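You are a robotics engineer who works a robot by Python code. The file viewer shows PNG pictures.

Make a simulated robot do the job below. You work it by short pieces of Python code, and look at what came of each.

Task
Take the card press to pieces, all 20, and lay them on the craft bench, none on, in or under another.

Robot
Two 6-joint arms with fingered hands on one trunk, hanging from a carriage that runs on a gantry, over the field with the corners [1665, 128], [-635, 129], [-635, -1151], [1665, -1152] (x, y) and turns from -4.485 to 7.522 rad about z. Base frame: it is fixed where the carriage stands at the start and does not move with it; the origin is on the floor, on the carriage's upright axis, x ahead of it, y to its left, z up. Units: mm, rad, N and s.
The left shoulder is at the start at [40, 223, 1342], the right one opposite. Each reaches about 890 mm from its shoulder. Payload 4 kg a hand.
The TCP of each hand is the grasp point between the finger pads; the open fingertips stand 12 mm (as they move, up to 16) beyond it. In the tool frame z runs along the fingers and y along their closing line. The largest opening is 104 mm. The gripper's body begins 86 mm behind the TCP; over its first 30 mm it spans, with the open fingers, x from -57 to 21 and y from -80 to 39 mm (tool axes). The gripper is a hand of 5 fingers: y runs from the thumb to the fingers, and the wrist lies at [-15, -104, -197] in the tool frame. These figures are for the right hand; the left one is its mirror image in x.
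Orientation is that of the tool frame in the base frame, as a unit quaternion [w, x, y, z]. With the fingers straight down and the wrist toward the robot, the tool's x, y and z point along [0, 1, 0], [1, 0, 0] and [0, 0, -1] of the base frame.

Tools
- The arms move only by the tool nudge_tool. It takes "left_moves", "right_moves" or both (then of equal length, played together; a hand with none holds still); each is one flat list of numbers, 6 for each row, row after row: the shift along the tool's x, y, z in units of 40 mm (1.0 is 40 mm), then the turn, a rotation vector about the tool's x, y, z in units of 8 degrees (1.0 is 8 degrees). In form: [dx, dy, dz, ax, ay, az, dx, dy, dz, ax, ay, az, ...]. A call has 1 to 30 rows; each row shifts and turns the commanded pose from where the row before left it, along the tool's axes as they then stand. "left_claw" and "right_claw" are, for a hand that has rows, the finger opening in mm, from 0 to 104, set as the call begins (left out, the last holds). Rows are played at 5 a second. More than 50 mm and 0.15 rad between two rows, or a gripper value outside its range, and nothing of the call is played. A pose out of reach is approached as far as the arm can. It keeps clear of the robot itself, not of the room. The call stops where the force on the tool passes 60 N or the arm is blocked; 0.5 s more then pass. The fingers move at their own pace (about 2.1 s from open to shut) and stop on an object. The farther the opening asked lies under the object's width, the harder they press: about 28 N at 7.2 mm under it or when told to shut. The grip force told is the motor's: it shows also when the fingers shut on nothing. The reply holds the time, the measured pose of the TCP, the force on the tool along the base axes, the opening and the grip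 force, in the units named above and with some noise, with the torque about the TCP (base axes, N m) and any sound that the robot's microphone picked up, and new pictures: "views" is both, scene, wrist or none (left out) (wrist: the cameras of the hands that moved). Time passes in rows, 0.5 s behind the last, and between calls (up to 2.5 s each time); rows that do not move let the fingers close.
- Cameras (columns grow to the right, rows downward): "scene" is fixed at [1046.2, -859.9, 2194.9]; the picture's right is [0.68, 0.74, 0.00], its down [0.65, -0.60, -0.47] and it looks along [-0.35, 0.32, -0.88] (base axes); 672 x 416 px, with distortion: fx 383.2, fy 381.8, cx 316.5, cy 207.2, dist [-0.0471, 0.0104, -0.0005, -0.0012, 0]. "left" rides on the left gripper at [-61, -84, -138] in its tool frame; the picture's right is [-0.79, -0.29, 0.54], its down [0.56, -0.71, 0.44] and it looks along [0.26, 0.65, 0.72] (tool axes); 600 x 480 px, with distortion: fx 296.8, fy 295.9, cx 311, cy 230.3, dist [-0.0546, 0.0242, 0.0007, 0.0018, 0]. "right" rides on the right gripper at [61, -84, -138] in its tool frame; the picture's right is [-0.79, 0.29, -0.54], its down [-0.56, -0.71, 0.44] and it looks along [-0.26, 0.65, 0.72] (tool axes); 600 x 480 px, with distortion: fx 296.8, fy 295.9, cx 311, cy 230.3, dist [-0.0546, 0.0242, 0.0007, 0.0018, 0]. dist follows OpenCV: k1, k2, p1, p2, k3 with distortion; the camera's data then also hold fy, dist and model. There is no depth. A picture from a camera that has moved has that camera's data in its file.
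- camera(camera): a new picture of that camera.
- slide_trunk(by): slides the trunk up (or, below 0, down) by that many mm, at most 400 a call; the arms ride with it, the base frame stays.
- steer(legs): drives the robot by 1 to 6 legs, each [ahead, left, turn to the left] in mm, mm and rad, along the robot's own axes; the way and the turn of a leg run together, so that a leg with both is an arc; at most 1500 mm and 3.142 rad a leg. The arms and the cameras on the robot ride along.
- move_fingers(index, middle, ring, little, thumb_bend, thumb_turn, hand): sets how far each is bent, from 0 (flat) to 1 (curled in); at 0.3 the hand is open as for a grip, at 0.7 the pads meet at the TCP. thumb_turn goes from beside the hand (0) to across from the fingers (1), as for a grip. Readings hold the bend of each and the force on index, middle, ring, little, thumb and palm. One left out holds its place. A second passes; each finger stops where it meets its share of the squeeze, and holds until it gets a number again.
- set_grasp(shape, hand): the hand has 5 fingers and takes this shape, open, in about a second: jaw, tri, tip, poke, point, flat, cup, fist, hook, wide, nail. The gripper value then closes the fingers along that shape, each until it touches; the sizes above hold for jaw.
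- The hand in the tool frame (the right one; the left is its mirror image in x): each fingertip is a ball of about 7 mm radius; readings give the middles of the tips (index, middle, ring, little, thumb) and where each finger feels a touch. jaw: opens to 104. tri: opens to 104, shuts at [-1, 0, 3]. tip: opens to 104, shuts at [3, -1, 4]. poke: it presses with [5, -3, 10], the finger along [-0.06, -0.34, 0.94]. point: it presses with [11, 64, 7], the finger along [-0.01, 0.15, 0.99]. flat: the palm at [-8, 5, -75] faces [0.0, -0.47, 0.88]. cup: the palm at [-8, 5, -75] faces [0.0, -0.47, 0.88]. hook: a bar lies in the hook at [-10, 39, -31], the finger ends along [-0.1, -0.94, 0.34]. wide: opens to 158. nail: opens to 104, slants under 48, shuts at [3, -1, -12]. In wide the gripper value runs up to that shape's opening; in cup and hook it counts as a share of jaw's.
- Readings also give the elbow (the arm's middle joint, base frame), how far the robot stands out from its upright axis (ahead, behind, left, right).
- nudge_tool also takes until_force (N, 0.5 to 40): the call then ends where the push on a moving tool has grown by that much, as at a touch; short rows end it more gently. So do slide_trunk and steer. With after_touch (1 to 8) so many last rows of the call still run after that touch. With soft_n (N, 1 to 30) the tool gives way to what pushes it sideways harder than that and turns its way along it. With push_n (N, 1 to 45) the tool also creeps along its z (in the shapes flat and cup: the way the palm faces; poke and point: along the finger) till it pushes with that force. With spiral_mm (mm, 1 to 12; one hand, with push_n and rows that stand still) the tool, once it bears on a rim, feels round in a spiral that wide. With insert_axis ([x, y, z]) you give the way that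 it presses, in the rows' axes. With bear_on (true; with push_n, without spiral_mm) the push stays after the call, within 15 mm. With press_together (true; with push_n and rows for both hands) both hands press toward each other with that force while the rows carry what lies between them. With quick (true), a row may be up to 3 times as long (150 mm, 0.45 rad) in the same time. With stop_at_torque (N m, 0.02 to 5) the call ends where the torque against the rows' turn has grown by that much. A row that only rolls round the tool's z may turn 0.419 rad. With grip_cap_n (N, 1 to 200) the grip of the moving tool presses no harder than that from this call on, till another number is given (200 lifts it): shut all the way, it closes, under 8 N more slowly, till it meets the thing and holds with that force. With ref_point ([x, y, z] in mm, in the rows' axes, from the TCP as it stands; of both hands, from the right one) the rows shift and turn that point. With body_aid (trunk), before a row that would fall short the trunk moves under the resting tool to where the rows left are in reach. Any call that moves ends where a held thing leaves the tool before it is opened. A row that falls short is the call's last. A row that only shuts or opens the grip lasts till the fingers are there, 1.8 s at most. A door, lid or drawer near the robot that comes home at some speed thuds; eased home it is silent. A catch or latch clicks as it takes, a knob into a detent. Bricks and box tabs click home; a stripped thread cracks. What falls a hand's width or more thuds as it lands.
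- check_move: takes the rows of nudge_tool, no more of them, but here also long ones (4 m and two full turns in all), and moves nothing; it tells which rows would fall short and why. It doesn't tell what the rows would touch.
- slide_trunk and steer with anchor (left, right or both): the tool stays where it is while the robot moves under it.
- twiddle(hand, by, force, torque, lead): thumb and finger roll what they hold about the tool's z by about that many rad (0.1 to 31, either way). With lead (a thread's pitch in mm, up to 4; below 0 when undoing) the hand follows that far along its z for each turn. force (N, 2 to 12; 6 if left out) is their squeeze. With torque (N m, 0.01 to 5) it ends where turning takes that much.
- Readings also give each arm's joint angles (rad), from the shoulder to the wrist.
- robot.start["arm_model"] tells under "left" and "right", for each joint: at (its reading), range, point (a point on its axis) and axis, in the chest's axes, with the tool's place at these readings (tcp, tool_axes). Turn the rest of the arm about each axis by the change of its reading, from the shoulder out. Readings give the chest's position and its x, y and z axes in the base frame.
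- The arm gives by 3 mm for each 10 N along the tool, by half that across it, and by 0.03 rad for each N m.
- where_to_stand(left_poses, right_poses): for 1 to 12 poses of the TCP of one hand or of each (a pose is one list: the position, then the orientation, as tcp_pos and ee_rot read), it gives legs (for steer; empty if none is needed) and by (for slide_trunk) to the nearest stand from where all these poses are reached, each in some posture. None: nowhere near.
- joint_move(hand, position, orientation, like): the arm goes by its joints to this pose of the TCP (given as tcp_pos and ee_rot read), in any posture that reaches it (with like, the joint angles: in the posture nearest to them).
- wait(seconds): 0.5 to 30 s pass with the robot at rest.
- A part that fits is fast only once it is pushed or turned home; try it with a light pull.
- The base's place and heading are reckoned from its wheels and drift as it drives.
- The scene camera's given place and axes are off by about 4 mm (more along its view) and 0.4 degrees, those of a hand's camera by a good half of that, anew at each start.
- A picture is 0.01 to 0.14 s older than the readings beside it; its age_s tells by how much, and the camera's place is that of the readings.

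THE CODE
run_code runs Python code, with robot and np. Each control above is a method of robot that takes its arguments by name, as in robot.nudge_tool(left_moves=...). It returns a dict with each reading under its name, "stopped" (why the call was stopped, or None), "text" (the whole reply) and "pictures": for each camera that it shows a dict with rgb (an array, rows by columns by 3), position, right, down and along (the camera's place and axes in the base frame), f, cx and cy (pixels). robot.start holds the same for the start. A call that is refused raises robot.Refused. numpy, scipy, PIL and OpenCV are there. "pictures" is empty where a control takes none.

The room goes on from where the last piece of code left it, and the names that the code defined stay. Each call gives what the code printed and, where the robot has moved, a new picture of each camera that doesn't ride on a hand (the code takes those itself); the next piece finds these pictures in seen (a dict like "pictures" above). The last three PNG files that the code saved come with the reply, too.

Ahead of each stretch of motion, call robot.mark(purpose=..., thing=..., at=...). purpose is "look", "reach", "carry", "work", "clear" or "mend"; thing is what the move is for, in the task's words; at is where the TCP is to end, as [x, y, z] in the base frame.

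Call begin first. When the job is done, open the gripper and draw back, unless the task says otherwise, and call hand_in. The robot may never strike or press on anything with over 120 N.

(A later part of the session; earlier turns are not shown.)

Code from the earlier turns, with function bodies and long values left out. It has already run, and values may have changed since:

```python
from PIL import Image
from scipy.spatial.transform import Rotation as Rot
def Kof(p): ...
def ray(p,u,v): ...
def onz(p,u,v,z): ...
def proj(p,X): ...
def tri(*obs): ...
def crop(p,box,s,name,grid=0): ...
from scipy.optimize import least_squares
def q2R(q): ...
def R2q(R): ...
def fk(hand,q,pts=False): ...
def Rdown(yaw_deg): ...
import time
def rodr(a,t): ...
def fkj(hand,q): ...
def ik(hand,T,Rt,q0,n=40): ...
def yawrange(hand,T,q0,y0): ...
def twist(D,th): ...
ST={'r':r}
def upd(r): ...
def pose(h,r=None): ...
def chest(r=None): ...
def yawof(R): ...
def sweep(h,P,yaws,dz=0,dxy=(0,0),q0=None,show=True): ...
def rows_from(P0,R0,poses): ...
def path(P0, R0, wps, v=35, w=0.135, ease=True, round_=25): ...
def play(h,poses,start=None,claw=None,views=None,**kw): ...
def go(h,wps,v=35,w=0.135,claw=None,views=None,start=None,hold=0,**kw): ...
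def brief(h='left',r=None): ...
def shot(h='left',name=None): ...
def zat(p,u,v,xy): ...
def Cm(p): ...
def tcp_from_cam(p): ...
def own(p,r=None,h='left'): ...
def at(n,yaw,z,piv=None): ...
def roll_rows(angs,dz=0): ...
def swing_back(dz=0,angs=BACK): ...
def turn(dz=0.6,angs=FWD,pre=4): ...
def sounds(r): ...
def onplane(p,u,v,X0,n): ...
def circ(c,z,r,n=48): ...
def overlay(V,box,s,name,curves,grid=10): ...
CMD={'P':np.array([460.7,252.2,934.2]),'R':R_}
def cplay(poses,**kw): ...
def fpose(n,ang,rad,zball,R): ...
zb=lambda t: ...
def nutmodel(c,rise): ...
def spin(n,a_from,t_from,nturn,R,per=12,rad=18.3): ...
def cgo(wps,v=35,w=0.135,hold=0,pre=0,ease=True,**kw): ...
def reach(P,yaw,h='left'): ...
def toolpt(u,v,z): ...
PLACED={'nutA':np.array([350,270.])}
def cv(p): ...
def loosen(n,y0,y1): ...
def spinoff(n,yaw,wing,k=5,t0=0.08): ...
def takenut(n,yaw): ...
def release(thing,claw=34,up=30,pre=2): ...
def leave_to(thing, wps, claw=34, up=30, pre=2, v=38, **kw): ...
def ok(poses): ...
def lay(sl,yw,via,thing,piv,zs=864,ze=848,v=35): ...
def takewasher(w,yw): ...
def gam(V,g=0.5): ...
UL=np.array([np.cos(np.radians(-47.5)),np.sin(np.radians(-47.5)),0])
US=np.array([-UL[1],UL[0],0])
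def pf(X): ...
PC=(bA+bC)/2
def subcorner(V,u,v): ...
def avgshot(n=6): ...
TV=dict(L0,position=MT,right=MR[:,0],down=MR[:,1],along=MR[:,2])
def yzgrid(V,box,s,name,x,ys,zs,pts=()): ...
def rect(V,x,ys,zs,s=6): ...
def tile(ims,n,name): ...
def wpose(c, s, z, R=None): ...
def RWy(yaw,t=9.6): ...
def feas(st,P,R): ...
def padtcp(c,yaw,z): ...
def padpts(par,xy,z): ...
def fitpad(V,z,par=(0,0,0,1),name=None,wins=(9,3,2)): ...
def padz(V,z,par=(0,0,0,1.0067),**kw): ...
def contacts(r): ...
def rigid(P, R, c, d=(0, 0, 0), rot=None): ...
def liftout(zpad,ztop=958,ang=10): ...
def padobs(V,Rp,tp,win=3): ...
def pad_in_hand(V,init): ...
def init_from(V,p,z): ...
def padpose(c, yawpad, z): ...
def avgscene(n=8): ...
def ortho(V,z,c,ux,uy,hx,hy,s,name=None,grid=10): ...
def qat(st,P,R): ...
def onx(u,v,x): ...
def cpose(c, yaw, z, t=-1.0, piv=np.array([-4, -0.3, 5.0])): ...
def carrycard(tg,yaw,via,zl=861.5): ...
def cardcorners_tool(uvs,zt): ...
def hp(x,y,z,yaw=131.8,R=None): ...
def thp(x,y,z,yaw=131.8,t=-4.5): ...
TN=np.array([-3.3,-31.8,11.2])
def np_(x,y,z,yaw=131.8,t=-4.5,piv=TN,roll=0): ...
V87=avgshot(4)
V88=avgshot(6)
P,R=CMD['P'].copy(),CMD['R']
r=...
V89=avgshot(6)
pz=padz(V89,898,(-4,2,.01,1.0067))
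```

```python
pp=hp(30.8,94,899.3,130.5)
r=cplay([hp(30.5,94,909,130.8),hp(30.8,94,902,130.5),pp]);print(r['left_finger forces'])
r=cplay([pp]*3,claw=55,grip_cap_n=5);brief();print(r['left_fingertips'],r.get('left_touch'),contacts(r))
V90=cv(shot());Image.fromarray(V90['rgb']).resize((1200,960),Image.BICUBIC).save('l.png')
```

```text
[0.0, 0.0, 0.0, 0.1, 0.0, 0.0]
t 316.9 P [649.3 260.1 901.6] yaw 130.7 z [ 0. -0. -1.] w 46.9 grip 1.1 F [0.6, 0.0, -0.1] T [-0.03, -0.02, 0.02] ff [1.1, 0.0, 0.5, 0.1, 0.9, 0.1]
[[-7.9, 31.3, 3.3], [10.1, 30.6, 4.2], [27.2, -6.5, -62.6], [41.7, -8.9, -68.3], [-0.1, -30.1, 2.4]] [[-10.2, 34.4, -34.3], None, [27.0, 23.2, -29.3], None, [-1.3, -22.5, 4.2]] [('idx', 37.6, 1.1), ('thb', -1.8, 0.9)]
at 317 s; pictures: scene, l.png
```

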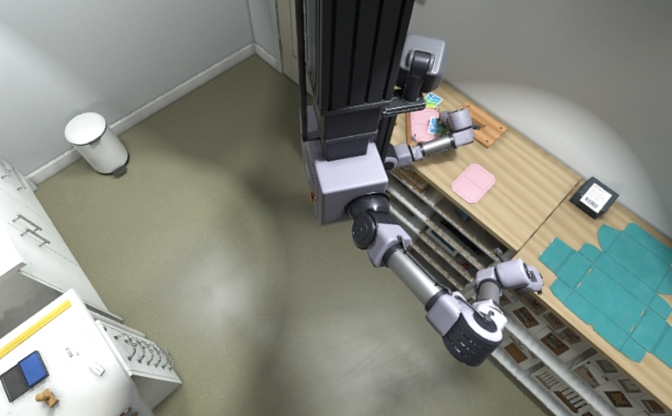

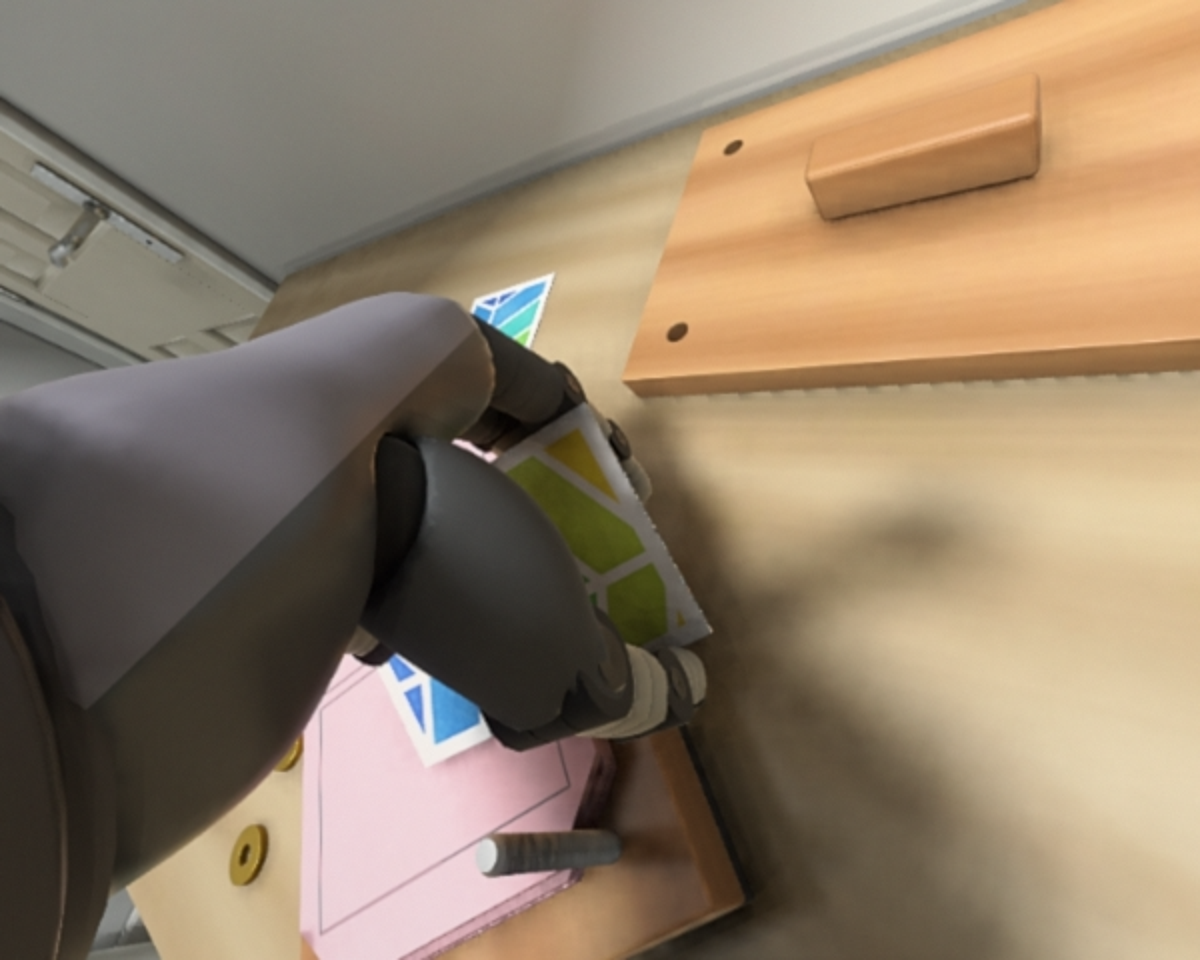

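```python
V90=avgshot(8);crop(V90,(170,160,380,410),4.5,'c.png',10)
def cardpnp(uvs,idx,init=None,V=TV):
    M=np.array([[-50,35.25,0],[-50,-35.25,0],[50,-35.25,0],[50,35.25,0]],float)[idx]
    f=lambda p:(proj(V,M@Rot.from_rotvec(p[:3]).as_matrix().T+p[3:])-np.array(uvs)).ravel()
    s=least_squares(f,init);Rm=Rot.from_rotvec(s.x[:3]).as_matrix()
    return s.x,(np.array([[-50,35.25,0],[-50,-35.25,0],[50,-35.25,0],[50,35.25,0]])@Rm.T+s.x[3:]).round(1),s.fun.round(1)
x,C,e=cardpnp([(292.5,201.5),(355.5,315.5),(213,383)],[0,1,2],np.array([-.6,0,0,36,5,-15.]));print(C,e,[pf(CMD['P']+CMD['R']@c).round(1) for c in list(C)+[x[3:]]])
crop(V89,(220,160,380,410),4.5,'c2.png',10)
```

```text
[[-19.3  36.  -33.2]
 [-13.4 -21.6   7. ]
 [ 86.1 -17.2  -1.3]
 [ 80.2  40.4 -41.5]] [0. 0. 0. 0. 0. 0.] [array([ -4.5, 114.5, 932.5]), array([ 52.9, 106.6, 892.3]), array([ 45. ,   7.4, 900.6]), array([-12.4,  15.3, 940.8]), array([ 20.2,  61. , 916.6])]
at 317 s; pictures: c.png, c2.png
```

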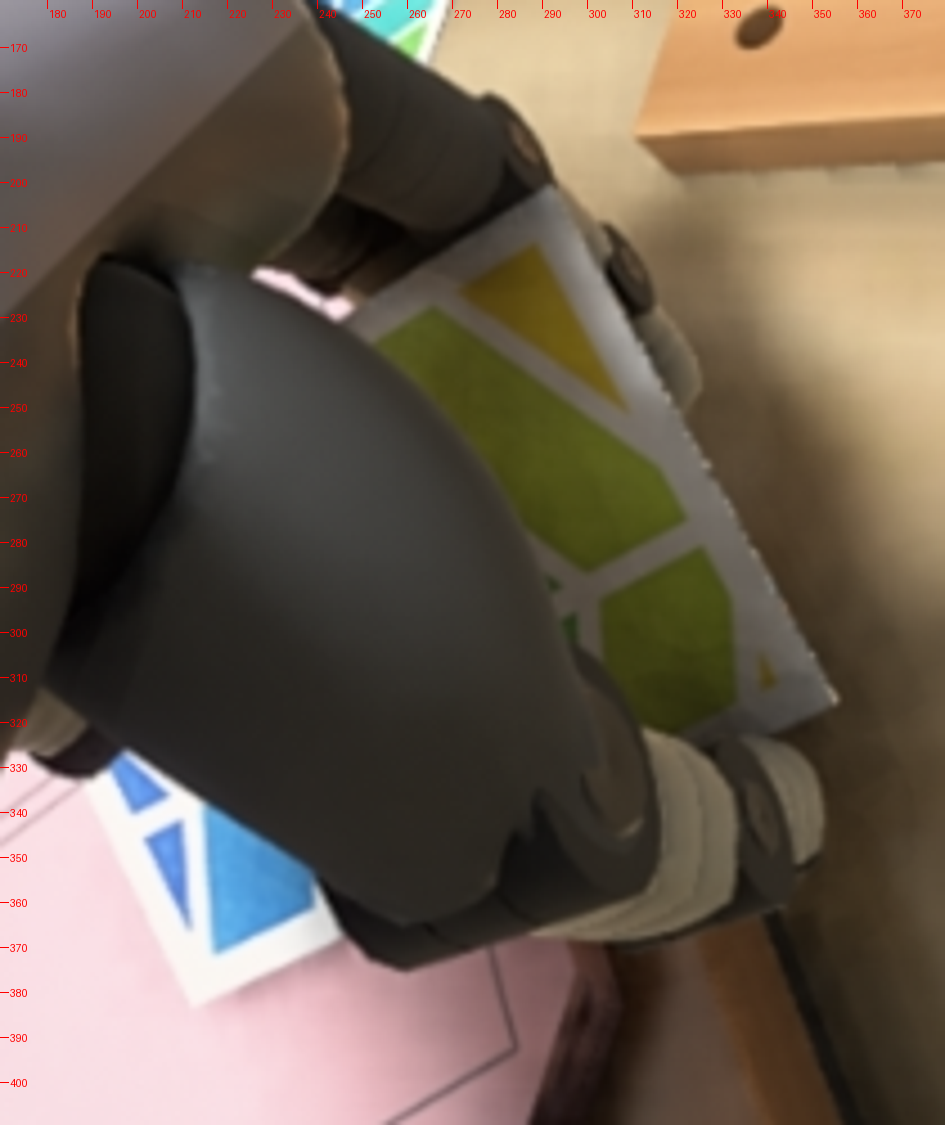

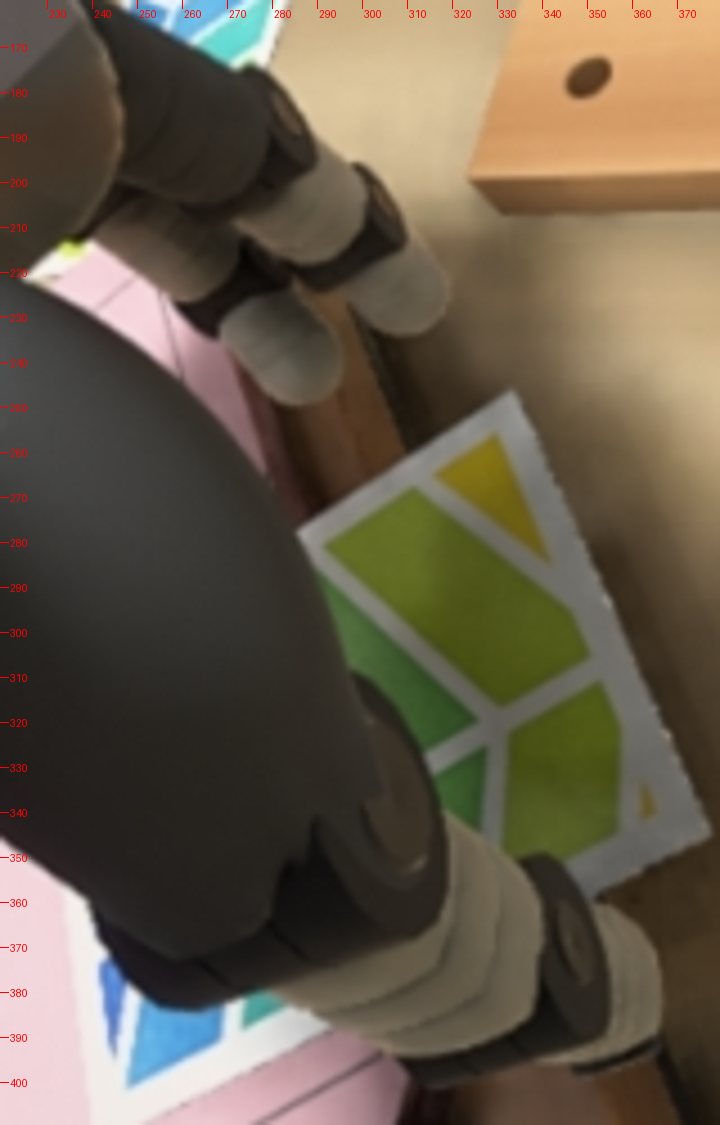

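```python
for nm,uv,xs in [('idx DIP 84',(304,206),(-16.5,-17.5,-18.5)),('idx DIP 47',(308.5,219),(-15.5,-16.5,-17.5)),('idx PIP 84',(283.5,185),(-18,-19,-20,-21)),('idx PIP 47',(285,191),(-18,-19,-20,-21)),
   ('th DIP 84',(347,369),(-7,-8,-9)),('th DIP 47',(339,341),(-7,-8,-9)),('th IP 84',(306,337),(-9,-10,-11,-12)),('th IP 47',(304,333),(-9,-10,-11,-12))]:
    print(nm,[onx(*uv,x).tolist() for x in xs])
```

```text
idx DIP 84 [[-16.5, 52.2, -10.0], [-17.5, 49.1, -12.9], [-18.5, 46.0, -15.8]]
idx DIP 47 [[-15.5, 41.4, -8.8], [-16.5, 38.7, -11.7], [-17.5, 35.9, -14.6]]
idx PIP 84 [[-18.0, 51.9, -33.8], [-19.0, 48.7, -36.2], [-20.0, 45.6, -38.7], [-21.0, 42.4, -41.1]]
idx PIP 47 [[-18.0, 45.3, -34.9], [-19.0, 42.3, -37.3], [-20.0, 39.2, -39.7], [-21.0, 36.2, -42.1]]
th DIP 84 [[-7.0, -49.4, -13.7], [-8.0, -50.0, -16.0], [-9.0, -50.7, -18.3]]
th DIP 47 [[-7.0, -36.1, -11.1], [-8.0, -37.0, -13.5], [-9.0, -37.9, -15.8]]
th IP 84 [[-9.0, -41.1, -43.9], [-10.0, -42.0, -45.7], [-11.0, -42.8, -47.6], [-12.0, -43.6, -49.4]]
th IP 47 [[-9.0, -39.7, -44.5], [-10.0, -40.5, -46.3], [-11.0, -41.4, -48.1], [-12.0, -42.2, -49.9]]
at 317 s; pictures: none, as the robot has not moved
```

```python
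robot.mark(purpose='mend',thing='second card',at=[float(v) for v in hp(17,94,878)[0]])
r=cplay([hp(30,94,899,130.5),hp(26.5,94,895,130),hp(22.5,94,889,129.3),hp(19.5,94,883,128.8),hp(18,94,879,128.5)],claw=92,grip_cap_n=200);brief();print(r['left_fingertips'],r.get('left_touch'))
V91=avgshot(6);Image.fromarray(V91['rgb']).resize((1200,960),Image.BICUBIC).save('l.png')
ortho(V91,898.2,PC+30*UL+60*US,UL,US,80,80,6,'o.png')
```

```text
t 319.6 P [639.7 267.3 880. ] yaw 128.8 z [-0. -0. -1.] w 93.5 grip 0.0 F [-0.3, 0.3, 0.4] T [-0.01, 0.0, 0.04] ff [0.0, 0.0, 0.1, 0.0, 0.0, 0.0]
[[-10.7, 53.0, 4.1], [9.8, 53.3, 4.6], [25.7, -7.4, -56.2], [41.9, -9.2, -61.8], [0.7, -54.1, 3.2]] None
at 320 s; pictures: scene, l.png, o.png
```

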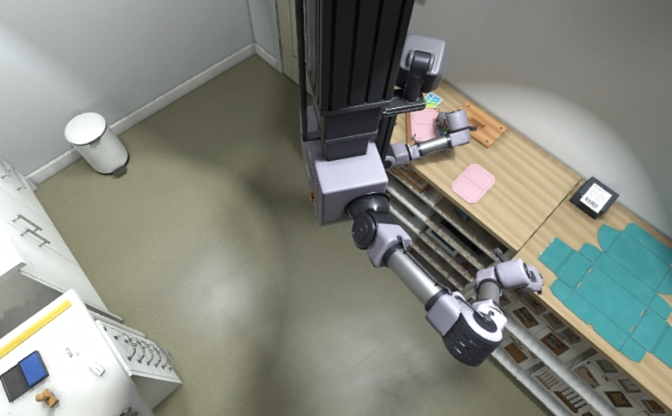

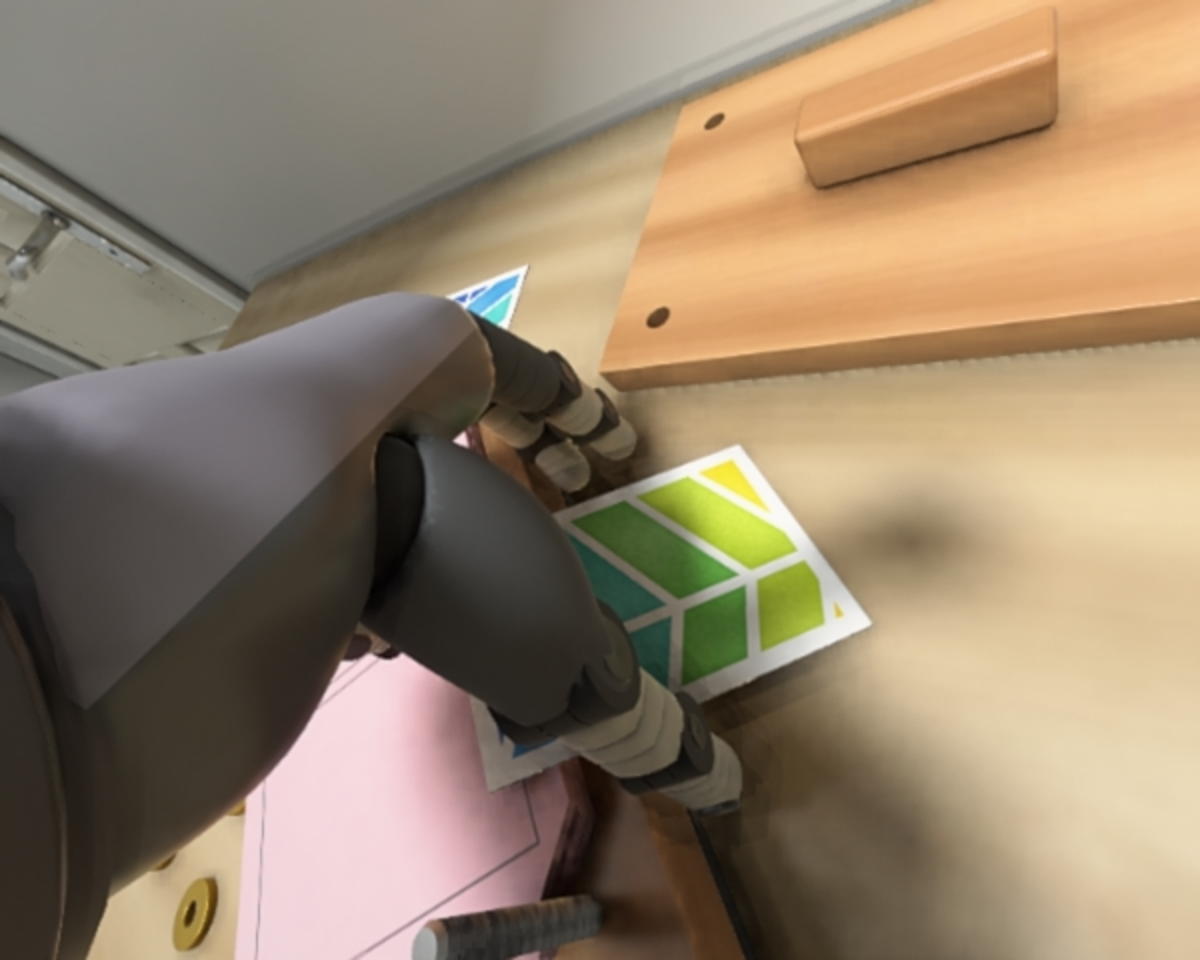

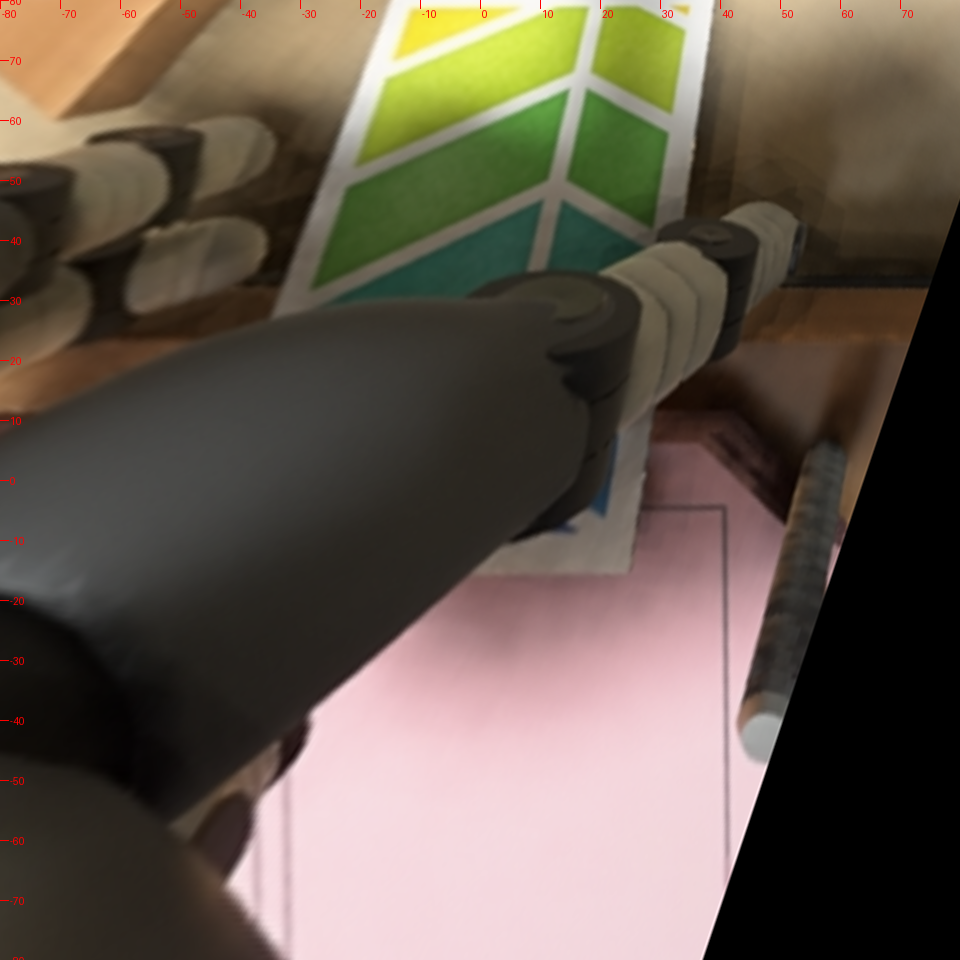

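```python
x,C,e=cardpnp([(369.3,222.5),(435.7,311.3),(245,395.2)],[0,1,2],np.array([0,.5,0,0,0,0.]));print(C,x[3:].round(1),[pf(CMD['P']+CMD['R']@c).round(1) for c in list(C)+[x[3:]]])
print(padz(V91,897.4,(-4.6,2,.014,1.0067)))
overlay(V91,(200,180,460,420),4,'c.png',[(np.array([CMD['P']+CMD['R']@c for c in list(C)+[C[0]]]),'red')])
```

```text
[[-43.6  34.1  19.9]
 [-49.3 -36.1  18.1]
 [ 40.5 -42.3 -25.4]
 [ 46.2  27.9 -23.7]] [-1.5 -4.1 -2.8] [array([-13. , 139.9, 859.1]), array([ 57.5, 140.7, 860.9]), array([ 57.4,  50.6, 904.4]), array([-13.1,  49.9, 902.7]), array([ 22.2,  95.3, 881.8])]
(array([-4.68,  3.91,  0.52]), np.float64(898.6258964276958), 30, 0.09)
at 320 s; pictures: c.png
```

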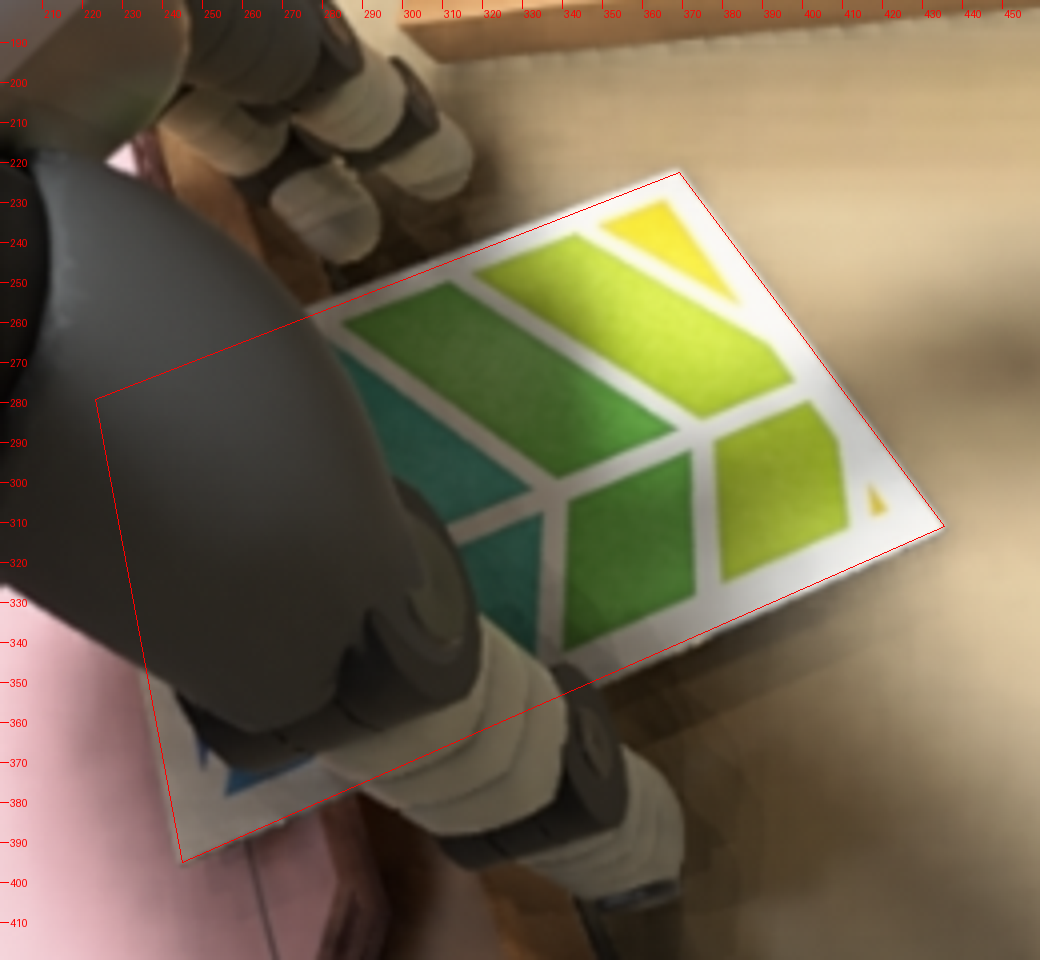

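```python
Rg=RWy(132.7,-2);pp=hp(22.5,94.5,875,R=Rg)
robot.mark(purpose='reach',thing='second card',at=[float(v) for v in pp[0]])
r=cplay([hp(20.5,94.3,876.5,R=RWy(131,-1)),pp,pp,pp,pp],claw=54,grip_cap_n=4);brief();print(r['left_fingertips'],r.get('left_touch'))
V92=cv(shot());crop(V92,(170,150,470,430),3.5,'c.png',10)
```

```text
t 321.0 P [644.7 266.6 876.4] yaw 132.5 z [-0.02  0.02 -1.  ] w 58.2 grip 3.8 F [-0.2, 1.0, 0.6] T [-0.02, 0.02, -0.04] ff [1.9, 0.4, 0.0, 0.1, 1.8, 0.1]
[[-8.9, 37.4, 3.9], [10.4, 34.3, 4.4], [26.5, -7.0, -58.6], [42.0, -8.1, -65.1], [-0.1, -36.7, 3.3]] [[-10.0, 36.0, -8.6], [18.5, 47.3, -8.7], None, None, [-0.7, -34.2, -10.3]]
at 321 s; pictures: scene, c.png
```

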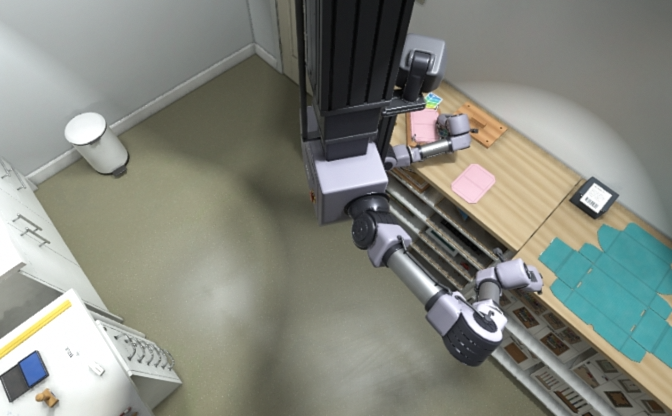

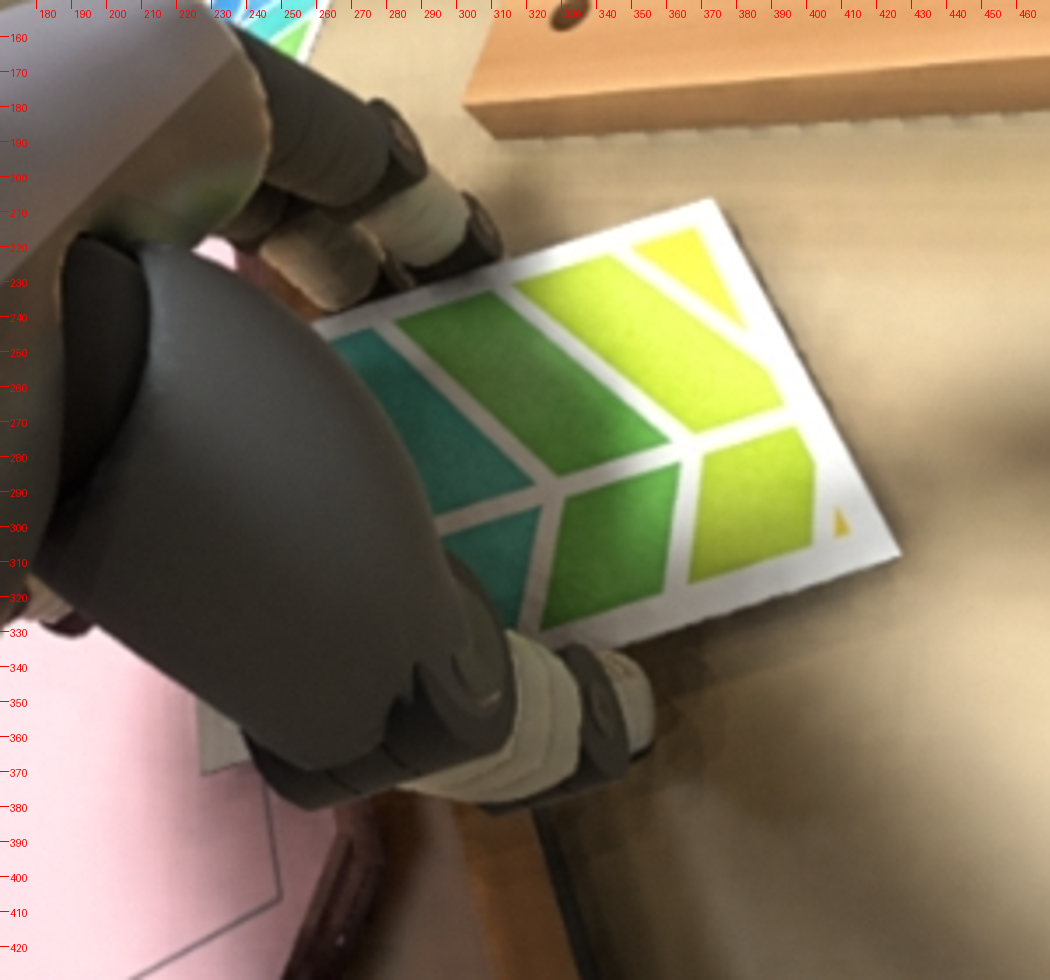

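```python
x,C,e=cardpnp([(372.5,206),(427,308),(227,370.8)],[0,1,2],x);print(C,x[3:].round(1),[pf(CMD['P']+CMD['R']@c).round(1) for c in list(C)+[x[3:]]])
nrm=(C[0]-C[1]);skew=np.degrees(np.arctan2(-nrm[0],nrm[1]));print('skew',skew)
cc=x[3:].copy()
def cardat(c,yawcard,ztcp,t=-2,roll=0):
    R=RWy(yawcard+skew,t)@rodr([0,1,0],np.radians(roll));P=np.array([c[0],c[1],0.])-R@cc;P[2]=ztcp;return P,R
P,R=CMD['P'].copy(),CMD['R']
wps=[(P+6*US+[0,0,7],R),(P+35*US+8*UL+[0,0,11],R),cardat((715,282),108,886),cardat((750,280),90,882)]
ps=path(P,R,wps,26,0.12)+[cardat((750,280),90,876)]
print(len(ps))
if ok(ps):
    robot.mark(purpose='carry',thing='second card',at=[float(v) for v in ps[-1][0]])
    r=cplay(ps);brief();print(r['left_fingertips'],r.get('left_touch'),r['left_joint angles'])
    V93=cv(shot());Image.fromarray(V93['rgb']).resize((1200,960),Image.BICUBIC).save('l.png')
```

```text
[[-51.8  34.7   8.3]
 [-47.3 -35.6   9. ]
 [ 44.  -30.2 -31.4]
 [ 39.5  40.2 -32.1]] [ -3.9   2.3 -11.5] [array([-12.6, 146.2, 867.9]), array([ 57.6, 141.9, 864.8]), array([ 53.9,  50.6, 905.3]), array([-16.4,  54.9, 908.5]), array([ 20.6,  98.4, 886.6])]
skew 3.662584929852104
10
every row is in reach
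t 323.5 P [745.6 277.9 877.3] yaw 93.9 z [-0.    0.03 -1.  ] w 54.3 grip 2.6 F [0.3, -0.3, 0.3] T [0.01, -0.01, 0.0] ff [2.2, 0.0, 0.0, 0.1, 2.3, 0.0]
[[-9.0, 35.1, 4.0], [9.1, 31.1, 4.4], [26.6, -7.1, -58.2], [42.0, -8.1, -65.1], [2.4, -36.5, 2.6]] [[-10.2, 35.1, -9.2], None, None, None, [-1.0, -34.9, -15.3]] [0.527, -0.199, 0.0, 1.279, -0.581, -1.271, 0.663]
at 323 s; pictures: scene, l.png
```

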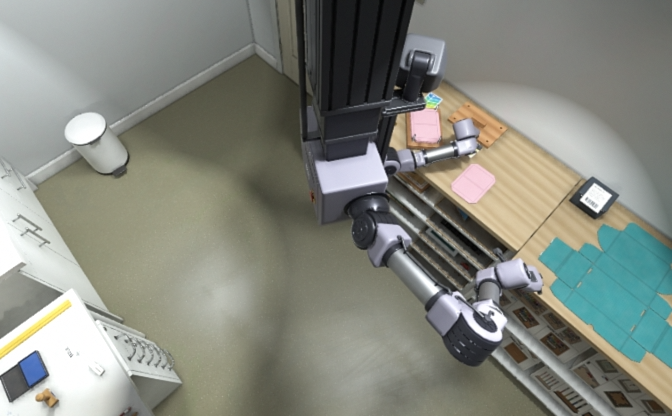

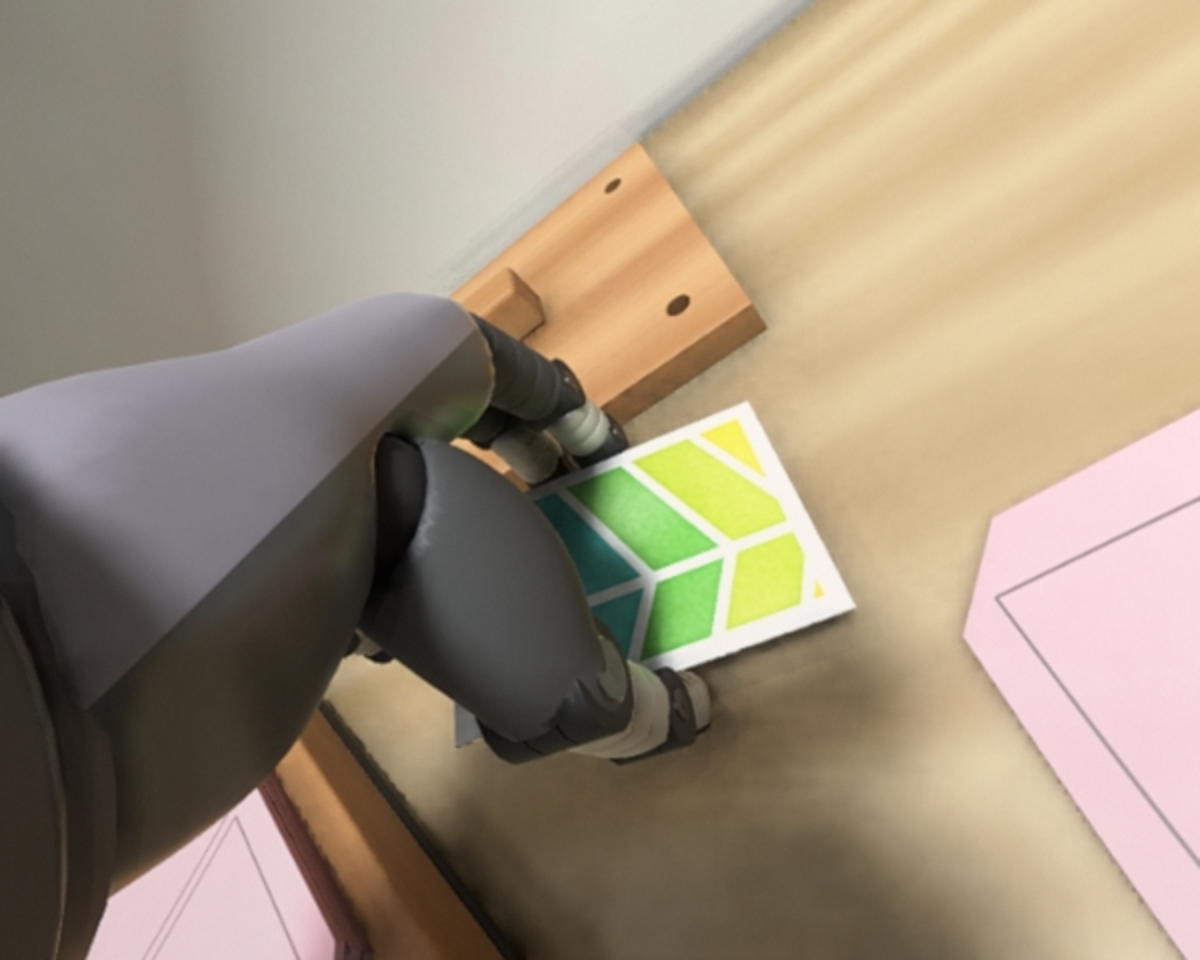

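```python
def padplace(c,yaw): return wpose(np.array([c[0],c[1],0.]),68,872,RWy(yaw,8.66))
core=[wpose(PC,72,895,RWy(42.4,8.66)),wpose(PC,66,960,RWy(42.4,8.66))]
cardp=[hp(39,98,875,132.5),hp(8,-56,905,132.5),hp(-39,98,875,132.5)]
def score(st,poses,best=-9):
    m=9
    for P,R in poses:
        m=min(m,feas(st,P,R))
        if m<best: return m
    return m
def search(poses,n=260,seed=0,box=((450,1000),(-450,-200),(45,125),(1220,1380))):
    rg=np.random.default_rng(seed);best=(-2,None);lo=np.array([b[0] for b in box],float);hi=np.array([b[1] for b in box],float)
    for i in range(n):
        st=rg.uniform(lo,hi) if (i<n//2 or best[0]<-.9) else np.clip(np.array(best[1])+rg.normal(0,1,4)*[25,20,4,20],lo,hi)
        s=score(st,poses,best[0])
        if s>best[0]: best=(s,st)
    return round(float(best[0]),2),np.round(best[1])
t0=time.time()
left=[padplace((235,y),90) for y in (130,275,420)]
print('pads left',search(core+left),time.time()-t0)
print('pads left+cards',search(cardp+core+left),time.time()-t0)
rightc=[(np.array([755,100,875.]),Rdown(90)),(np.array([755,190,875.]),Rdown(90)),(np.array([870,300,875.]),Rdown(90))]
print('cards right',search(rightc+cardp+core),time.time()-t0)
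print('right all',search([padplace((1030,160),0),padplace((920,420),90)]+rightc+cardp+core),time.time()-t0)
```

```text
pads left (0.33, array([ 450., -401.,   56., 1379.])) 1.6756021976470947
pads left+cards (-1.0, array([ 800., -383.,   48., 1223.])) 9.636942148208618
cards right (0.33, array([ 995., -441.,   76., 1302.])) 11.446805715560913
right all (0.05, array([1000., -330.,   78., 1372.])) 14.863718748092651
at 323 s; pictures: none, as the robot has not moved
```

```python
rc=[(np.array([750,100,875.]),Rdown(90)),(np.array([755,190,875.]),Rdown(90)),(np.array([870,297,875.]),Rdown(90)),(np.array([980,297,875.]),Rdown(90))]
box=((800,1150),(-450,-200),(50,110),(1220,1420))
for nm,pl in [('both',[padplace((1020,160),0),padplace((922,415),90)]),('front',[padplace((1020,160),0)]),('back',[padplace((922,415),90)]),('back0',[padplace((890,400),0)])]:
    ps_=pl+(rc if nm!='front' else rc[:2])+cardp+core
    b=search(ps_,500,1,box);print(nm,b,[round(float(feas(b[1],P,R)),2) for P,R in ps_])
print(ST['r']['stands out'],pose('right')[0])
```

```text
both (0.15, array([1099., -343.,   81., 1350.])) [0.15, 0.14, 0.54, 0.62, 0.42, 0.18, 0.73, 0.24, 0.6, 0.32, 0.2]
front (0.26, array([1001., -430.,   73., 1355.])) [0.27, 0.52, 0.66, 0.68, 0.38, 0.3, 0.36, 0.24]
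back (0.2, array([1127., -335.,   82., 1341.])) [0.28, 0.4, 0.59, 0.47, 0.21, 0.68, 0.19, 0.59, 0.33, 0.21]
back0 (0.04, array([1150., -200.,   89., 1381.])) [0.12, 0.42, 0.6, 0.2, -0.13, 0.68, 0.1, 0.66, 0.23, 0.04]
[695.0, 94.0, 301.0, 617.0] [1211.2 -166.5 1022.4]
at 323 s; pictures: none, as the robot has not moved
```

```python
ps_=[padplace((1020,160),0),padplace((922,415),90)]+rc+cardp+core
for st in [(1099,-343,81,1350),(1060,-345,78,1340)]:
    print(st)
    for P,R in ps_: print(P.round(),qat(st,P,R),round(float(feas(st,P,R)),2))
Image.fromarray(shot('right')['rgb']).resize((1200,960),Image.BICUBIC).save('r.png')
```

```text
(1099, -343, 81, 1350)
[1001.  162.  869.] (array([ 0.32, -0.07,  0.  ,  1.59,  0.43, -1.8 , -1.27]), 0.02) 0.15
[920. 396. 869.] (array([ 0.9 ,  0.02,  0.  ,  0.49, -0.08, -0.9 ,  0.18]), 0.0) 0.14
[750. 100. 875.] (array([-0.4 ,  0.61,  0.  ,  2.05,  0.26, -0.99,  0.51]), 0.0) 0.54
[755. 190. 875.] (array([-0.06,  0.47,  0.  ,  1.8 ,  0.3 , -1.1 ,  0.29]), 0.0) 0.62
[870. 297. 875.] (array([ 0.34,  0.09,  0.  ,  1.42, -0.  , -1.12,  0.16]), 0.02) 0.42
[980. 297. 875.] (array([ 0.39, -0.15,  0.  ,  1.33, -0.28, -1.09,  0.22]), 0.0) 0.18
[658. 258. 875.] (array([ 0.25,  0.42,  0.  ,  1.36, -0.08, -1.2 ,  0.9 ]), 0.01) 0.73
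[524. 177. 905.] (array([-0.14,  0.91,  0.  ,  1.54,  0.34, -1.04,  1.07]), 0.0) 0.24
[605. 315. 875.] (array([ 0.5 ,  0.45,  0.  ,  0.95, -0.04, -1.01,  0.78]), 0.0) 0.6
[547. 211. 892.] (array([ 0.5 ,  0.83,  0.  ,  0.86,  1.16, -1.37, -1.23]), 0.03) 0.32
[543. 207. 957.] (array([ 0.42,  0.95,  0.  ,  1.09,  1.27, -1.44, -1.06]), 0.02) 0.2
(1060, -345, 78, 1340)
[1001.  162.  869.] (array([ 0.31, -0.11,  0.  ,  1.63,  0.38, -1.8 , -1.22]), 0.01) 0.15
[920. 396. 869.] (array([ 0.84,  0.01,  0.  ,  0.64, -0.11, -0.99,  0.24]), 0.01) 0.29
[750. 100. 875.] (array([-0.42,  0.55,  0.  ,  2.12,  0.17, -1.07,  0.56]), 0.0) 0.6
[755. 190. 875.] (array([-0.09,  0.44,  0.  ,  1.88,  0.22, -1.15,  0.37]), 0.0) 0.59
[870. 297. 875.] (array([ 0.32,  0.07,  0.  ,  1.48, -0.07, -1.17,  0.22]), 0.04) 0.4
[980. 297. 875.] (array([ 0.39, -0.18,  0.  ,  1.35, -0.34, -1.12,  0.27]), 0.0) 0.15
[658. 258. 875.] (array([ 0.19,  0.42,  0.  ,  1.48, -0.1 , -1.28,  0.96]), 0.02) 0.67
[524. 177. 905.] (array([-0.3 ,  1.  ,  0.  ,  1.69,  0.34, -1.08,  1.29]), 0.02) 0.15
[605. 315. 875.] (array([ 0.4 ,  0.47,  0.  ,  1.13, -0.05, -1.12,  0.87]), 0.01) 0.68
[547. 211. 892.] (array([ 0.24,  0.93,  0.  ,  1.17,  1.3 , -1.28, -1.  ]), 0.0) 0.22
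[543. 207. 957.] (array([ 0.16,  1.09,  0.  ,  1.33,  1.44, -1.29, -0.87]), 0.02) 0.06
at 323 s; pictures: r.png
```

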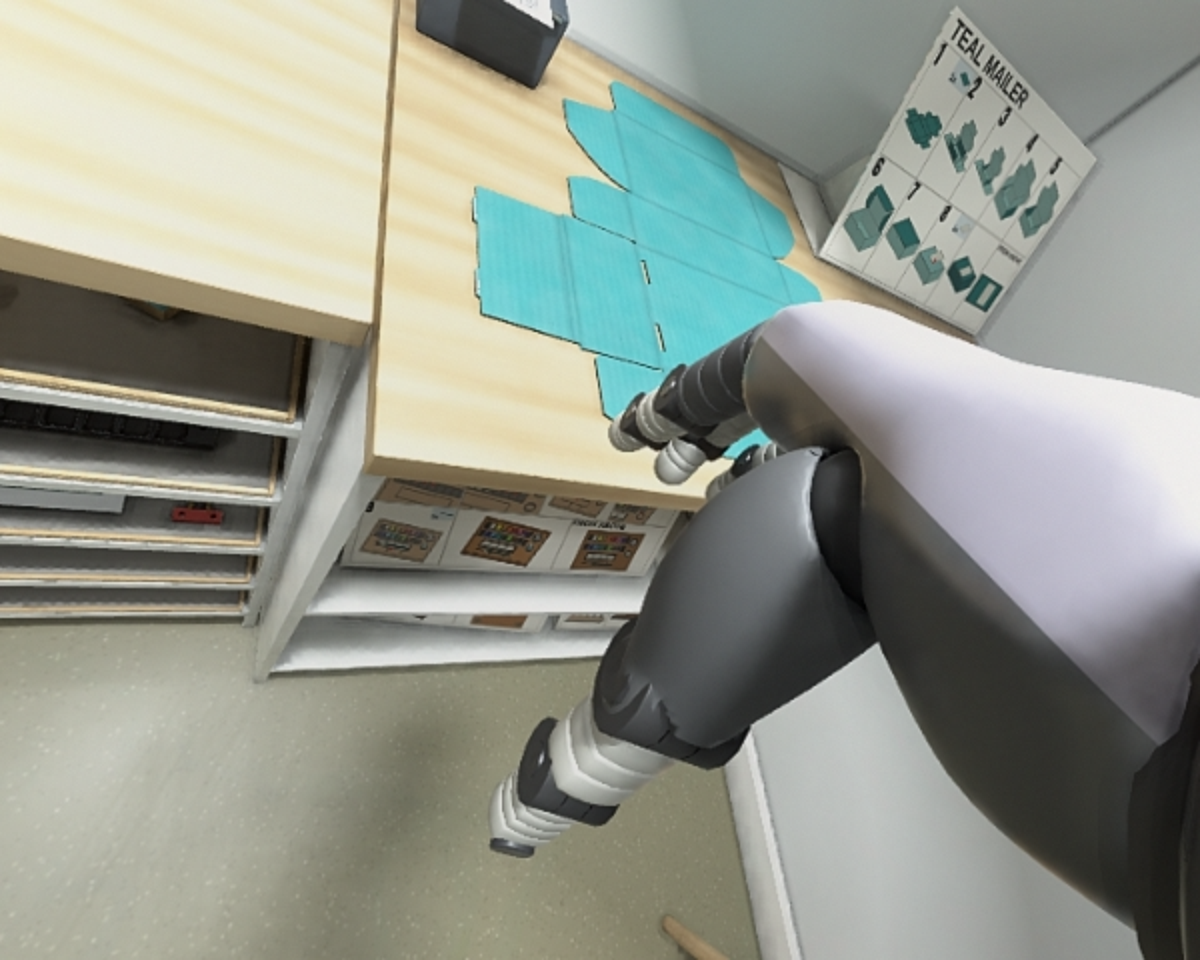

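```python
for z in (1279,1315,1350): print(z,[round(float(feas((1099,-343,81,z),P,R)),2) for P,R in ps_])
P,R=CMD['P'].copy(),CMD['R']
robot.mark(purpose='clear',thing='second card',at=[float(P[0]),float(P[1]),915.])
P1=P-[0,0,2.5]
r=cplay([(P1,R)]*3,claw=90,grip_cap_n=200);brief();print(r.get('left_touch'))
V94=cv(shot());Image.fromarray(V94['rgb']).resize((1200,960),Image.BICUBIC).save('l.png')
```

```text
1279 [-0.04, 0.35, 0.25, 0.56, 0.44, 0.16, 0.55, -0.05, 0.64, 0.21, 0.1]
1315 [0.06, 0.34, 0.42, 0.63, 0.43, 0.17, 0.65, 0.12, 0.67, 0.27, 0.15]
1350 [0.15, 0.14, 0.54, 0.62, 0.42, 0.18, 0.73, 0.24, 0.6, 0.32, 0.2]
t 324.6 P [745.8 276.7 874.9] yaw 93.9 z [-0.    0.03 -1.  ] w 75.4 grip 0.1 F [0.7, -0.2, -0.1] T [-0.02, -0.02, 0.01] ff [0.1, 0.0, 0.0, 0.0, 0.0, 0.0]
None
at 325 s; pictures: scene, l.png
```

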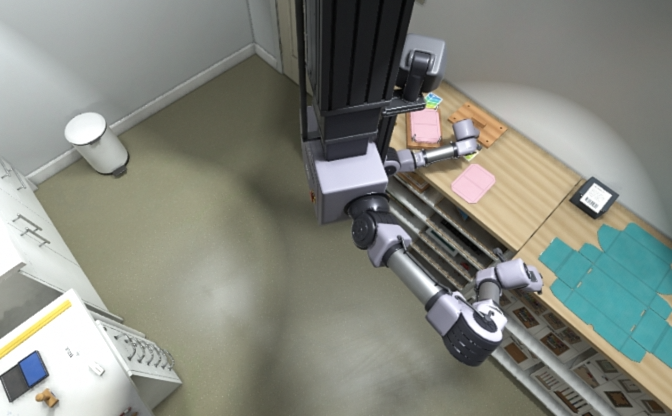

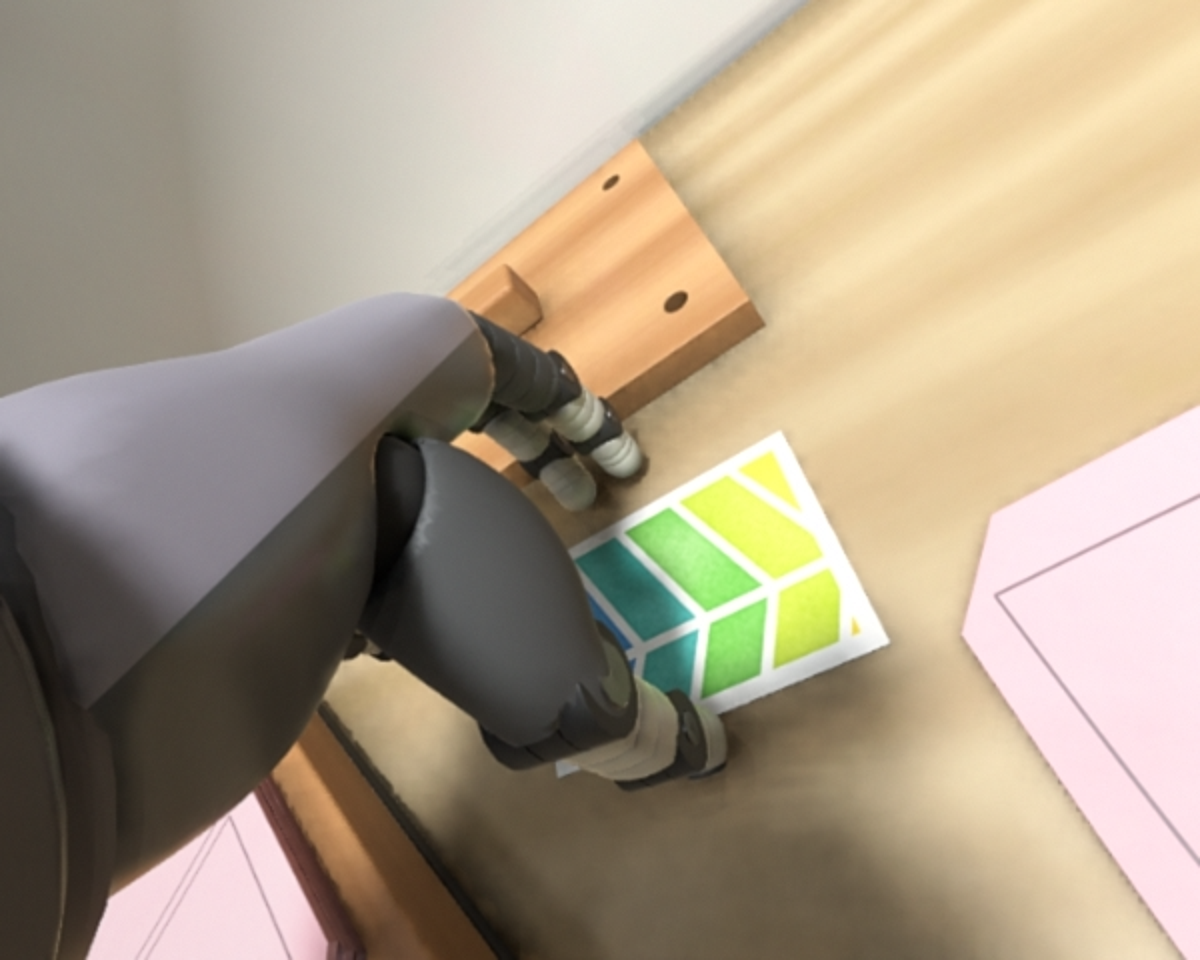

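```python
c2=[onz(V94,u,v,860.8) for u,v in [(390,216),(444.5,321.5),(278,388)]];print(np.round(c2));PLACED['card2']=((c2[0]+c2[2])/2)[:2] if isinstance(PLACED,dict) else None
def leg_to(x,y,hd):
    x0,y0,h0=ST['r']['robot x, y, heading'];th=np.radians(hd)-h0
    d=np.array([[np.cos(h0),np.sin(h0)],[-np.sin(h0),np.cos(h0)]])@np.array([x-x0,y-y0])
    Vm=np.eye(2) if abs(th)<1e-4 else np.array([[np.sin(th),-(1-np.cos(th))],[1-np.cos(th),np.sin(th)]])/th
    v=np.linalg.solve(Vm,d);return [float(v[0]),float(v[1]),float(th)]
RW=RWy(42.4,8.66)
hovP=wpose(PC,75,958,RW)
print([round(float(feas((632+467*u,-394+51*u-20*4*u*(1-u),60.3+20.7*u,1345),*hovP)),2) for u in np.linspace(0,1,8)])
robot.mark(purpose='reach',thing='second pad',at=[float(v) for v in wpose(PC,75,897,RW)[0]])
r=upd(robot.slide_trunk(by=66));CMD['P']=CMD['P']+[0,0,66];brief()
P,R=CMD['P'].copy(),CMD['R']
ps=path(P,R,[(np.array([690,258,965.]),RWy(76,2)),hovP],38,0.14)
if ok(ps):
    r=cplay(ps);brief()
    lg=leg_to(1099,-343,81);print(lg)
    r=upd(robot.steer(legs=[lg],anchor='left'));brief();print(r['robot x, y, heading'],r['chest position'],r['left_joint angles'],CMD['P'],r['right_tcp_pos'])
```

```text
[[802. 307. 861.]
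 [800. 237. 861.]
 [700. 241. 861.]]
[0.39, 0.48, 0.37, 0.27, 0.2, 0.17, 0.18, 0.22]
t 326.1 P [745.3 276.4 939.3] yaw 93.9 z [-0.    0.03 -1.  ] w 91.1 grip 0.1 F [0.0, 0.2, -0.3] T [-0.05, -0.02, -0.03] ff [0.1, 0.0, 0.0, 0.0, 0.0, 0.1]
every row is in reach
t 328.1 P [548.  212.6 955.4] yaw 42.4 z [-0.11 -0.11 -0.99] w 91.1 grip 0.1 F [0.4, 0.3, 0.2] T [-0.01, 0.02, 0.0] ff [0.0, 0.1, 0.0, 0.1, 0.0, 0.0]
[204.24095407108393, -425.6119553406623, 0.36171669411540686]
t 337.9 P [546.3 207.  956. ] yaw 42.4 z [-0.11 -0.1  -0.99] w 91.1 grip 0.0 F [0.4, 0.4, -0.4] T [0.01, 0.01, -0.01] ff [0.0, 0.2, 0.0, 0.0, 0.1, 0.1]
[1097.1, -348.3, 1.408] [1097.9, -350.3, 1342.6] [0.445, 0.935, 0.0, 1.093, 1.25, -1.459, -1.051] [549.15 213.52 954.79] [1555.5, 70.3, 1088.2]
at 338 s; pictures: scene
```

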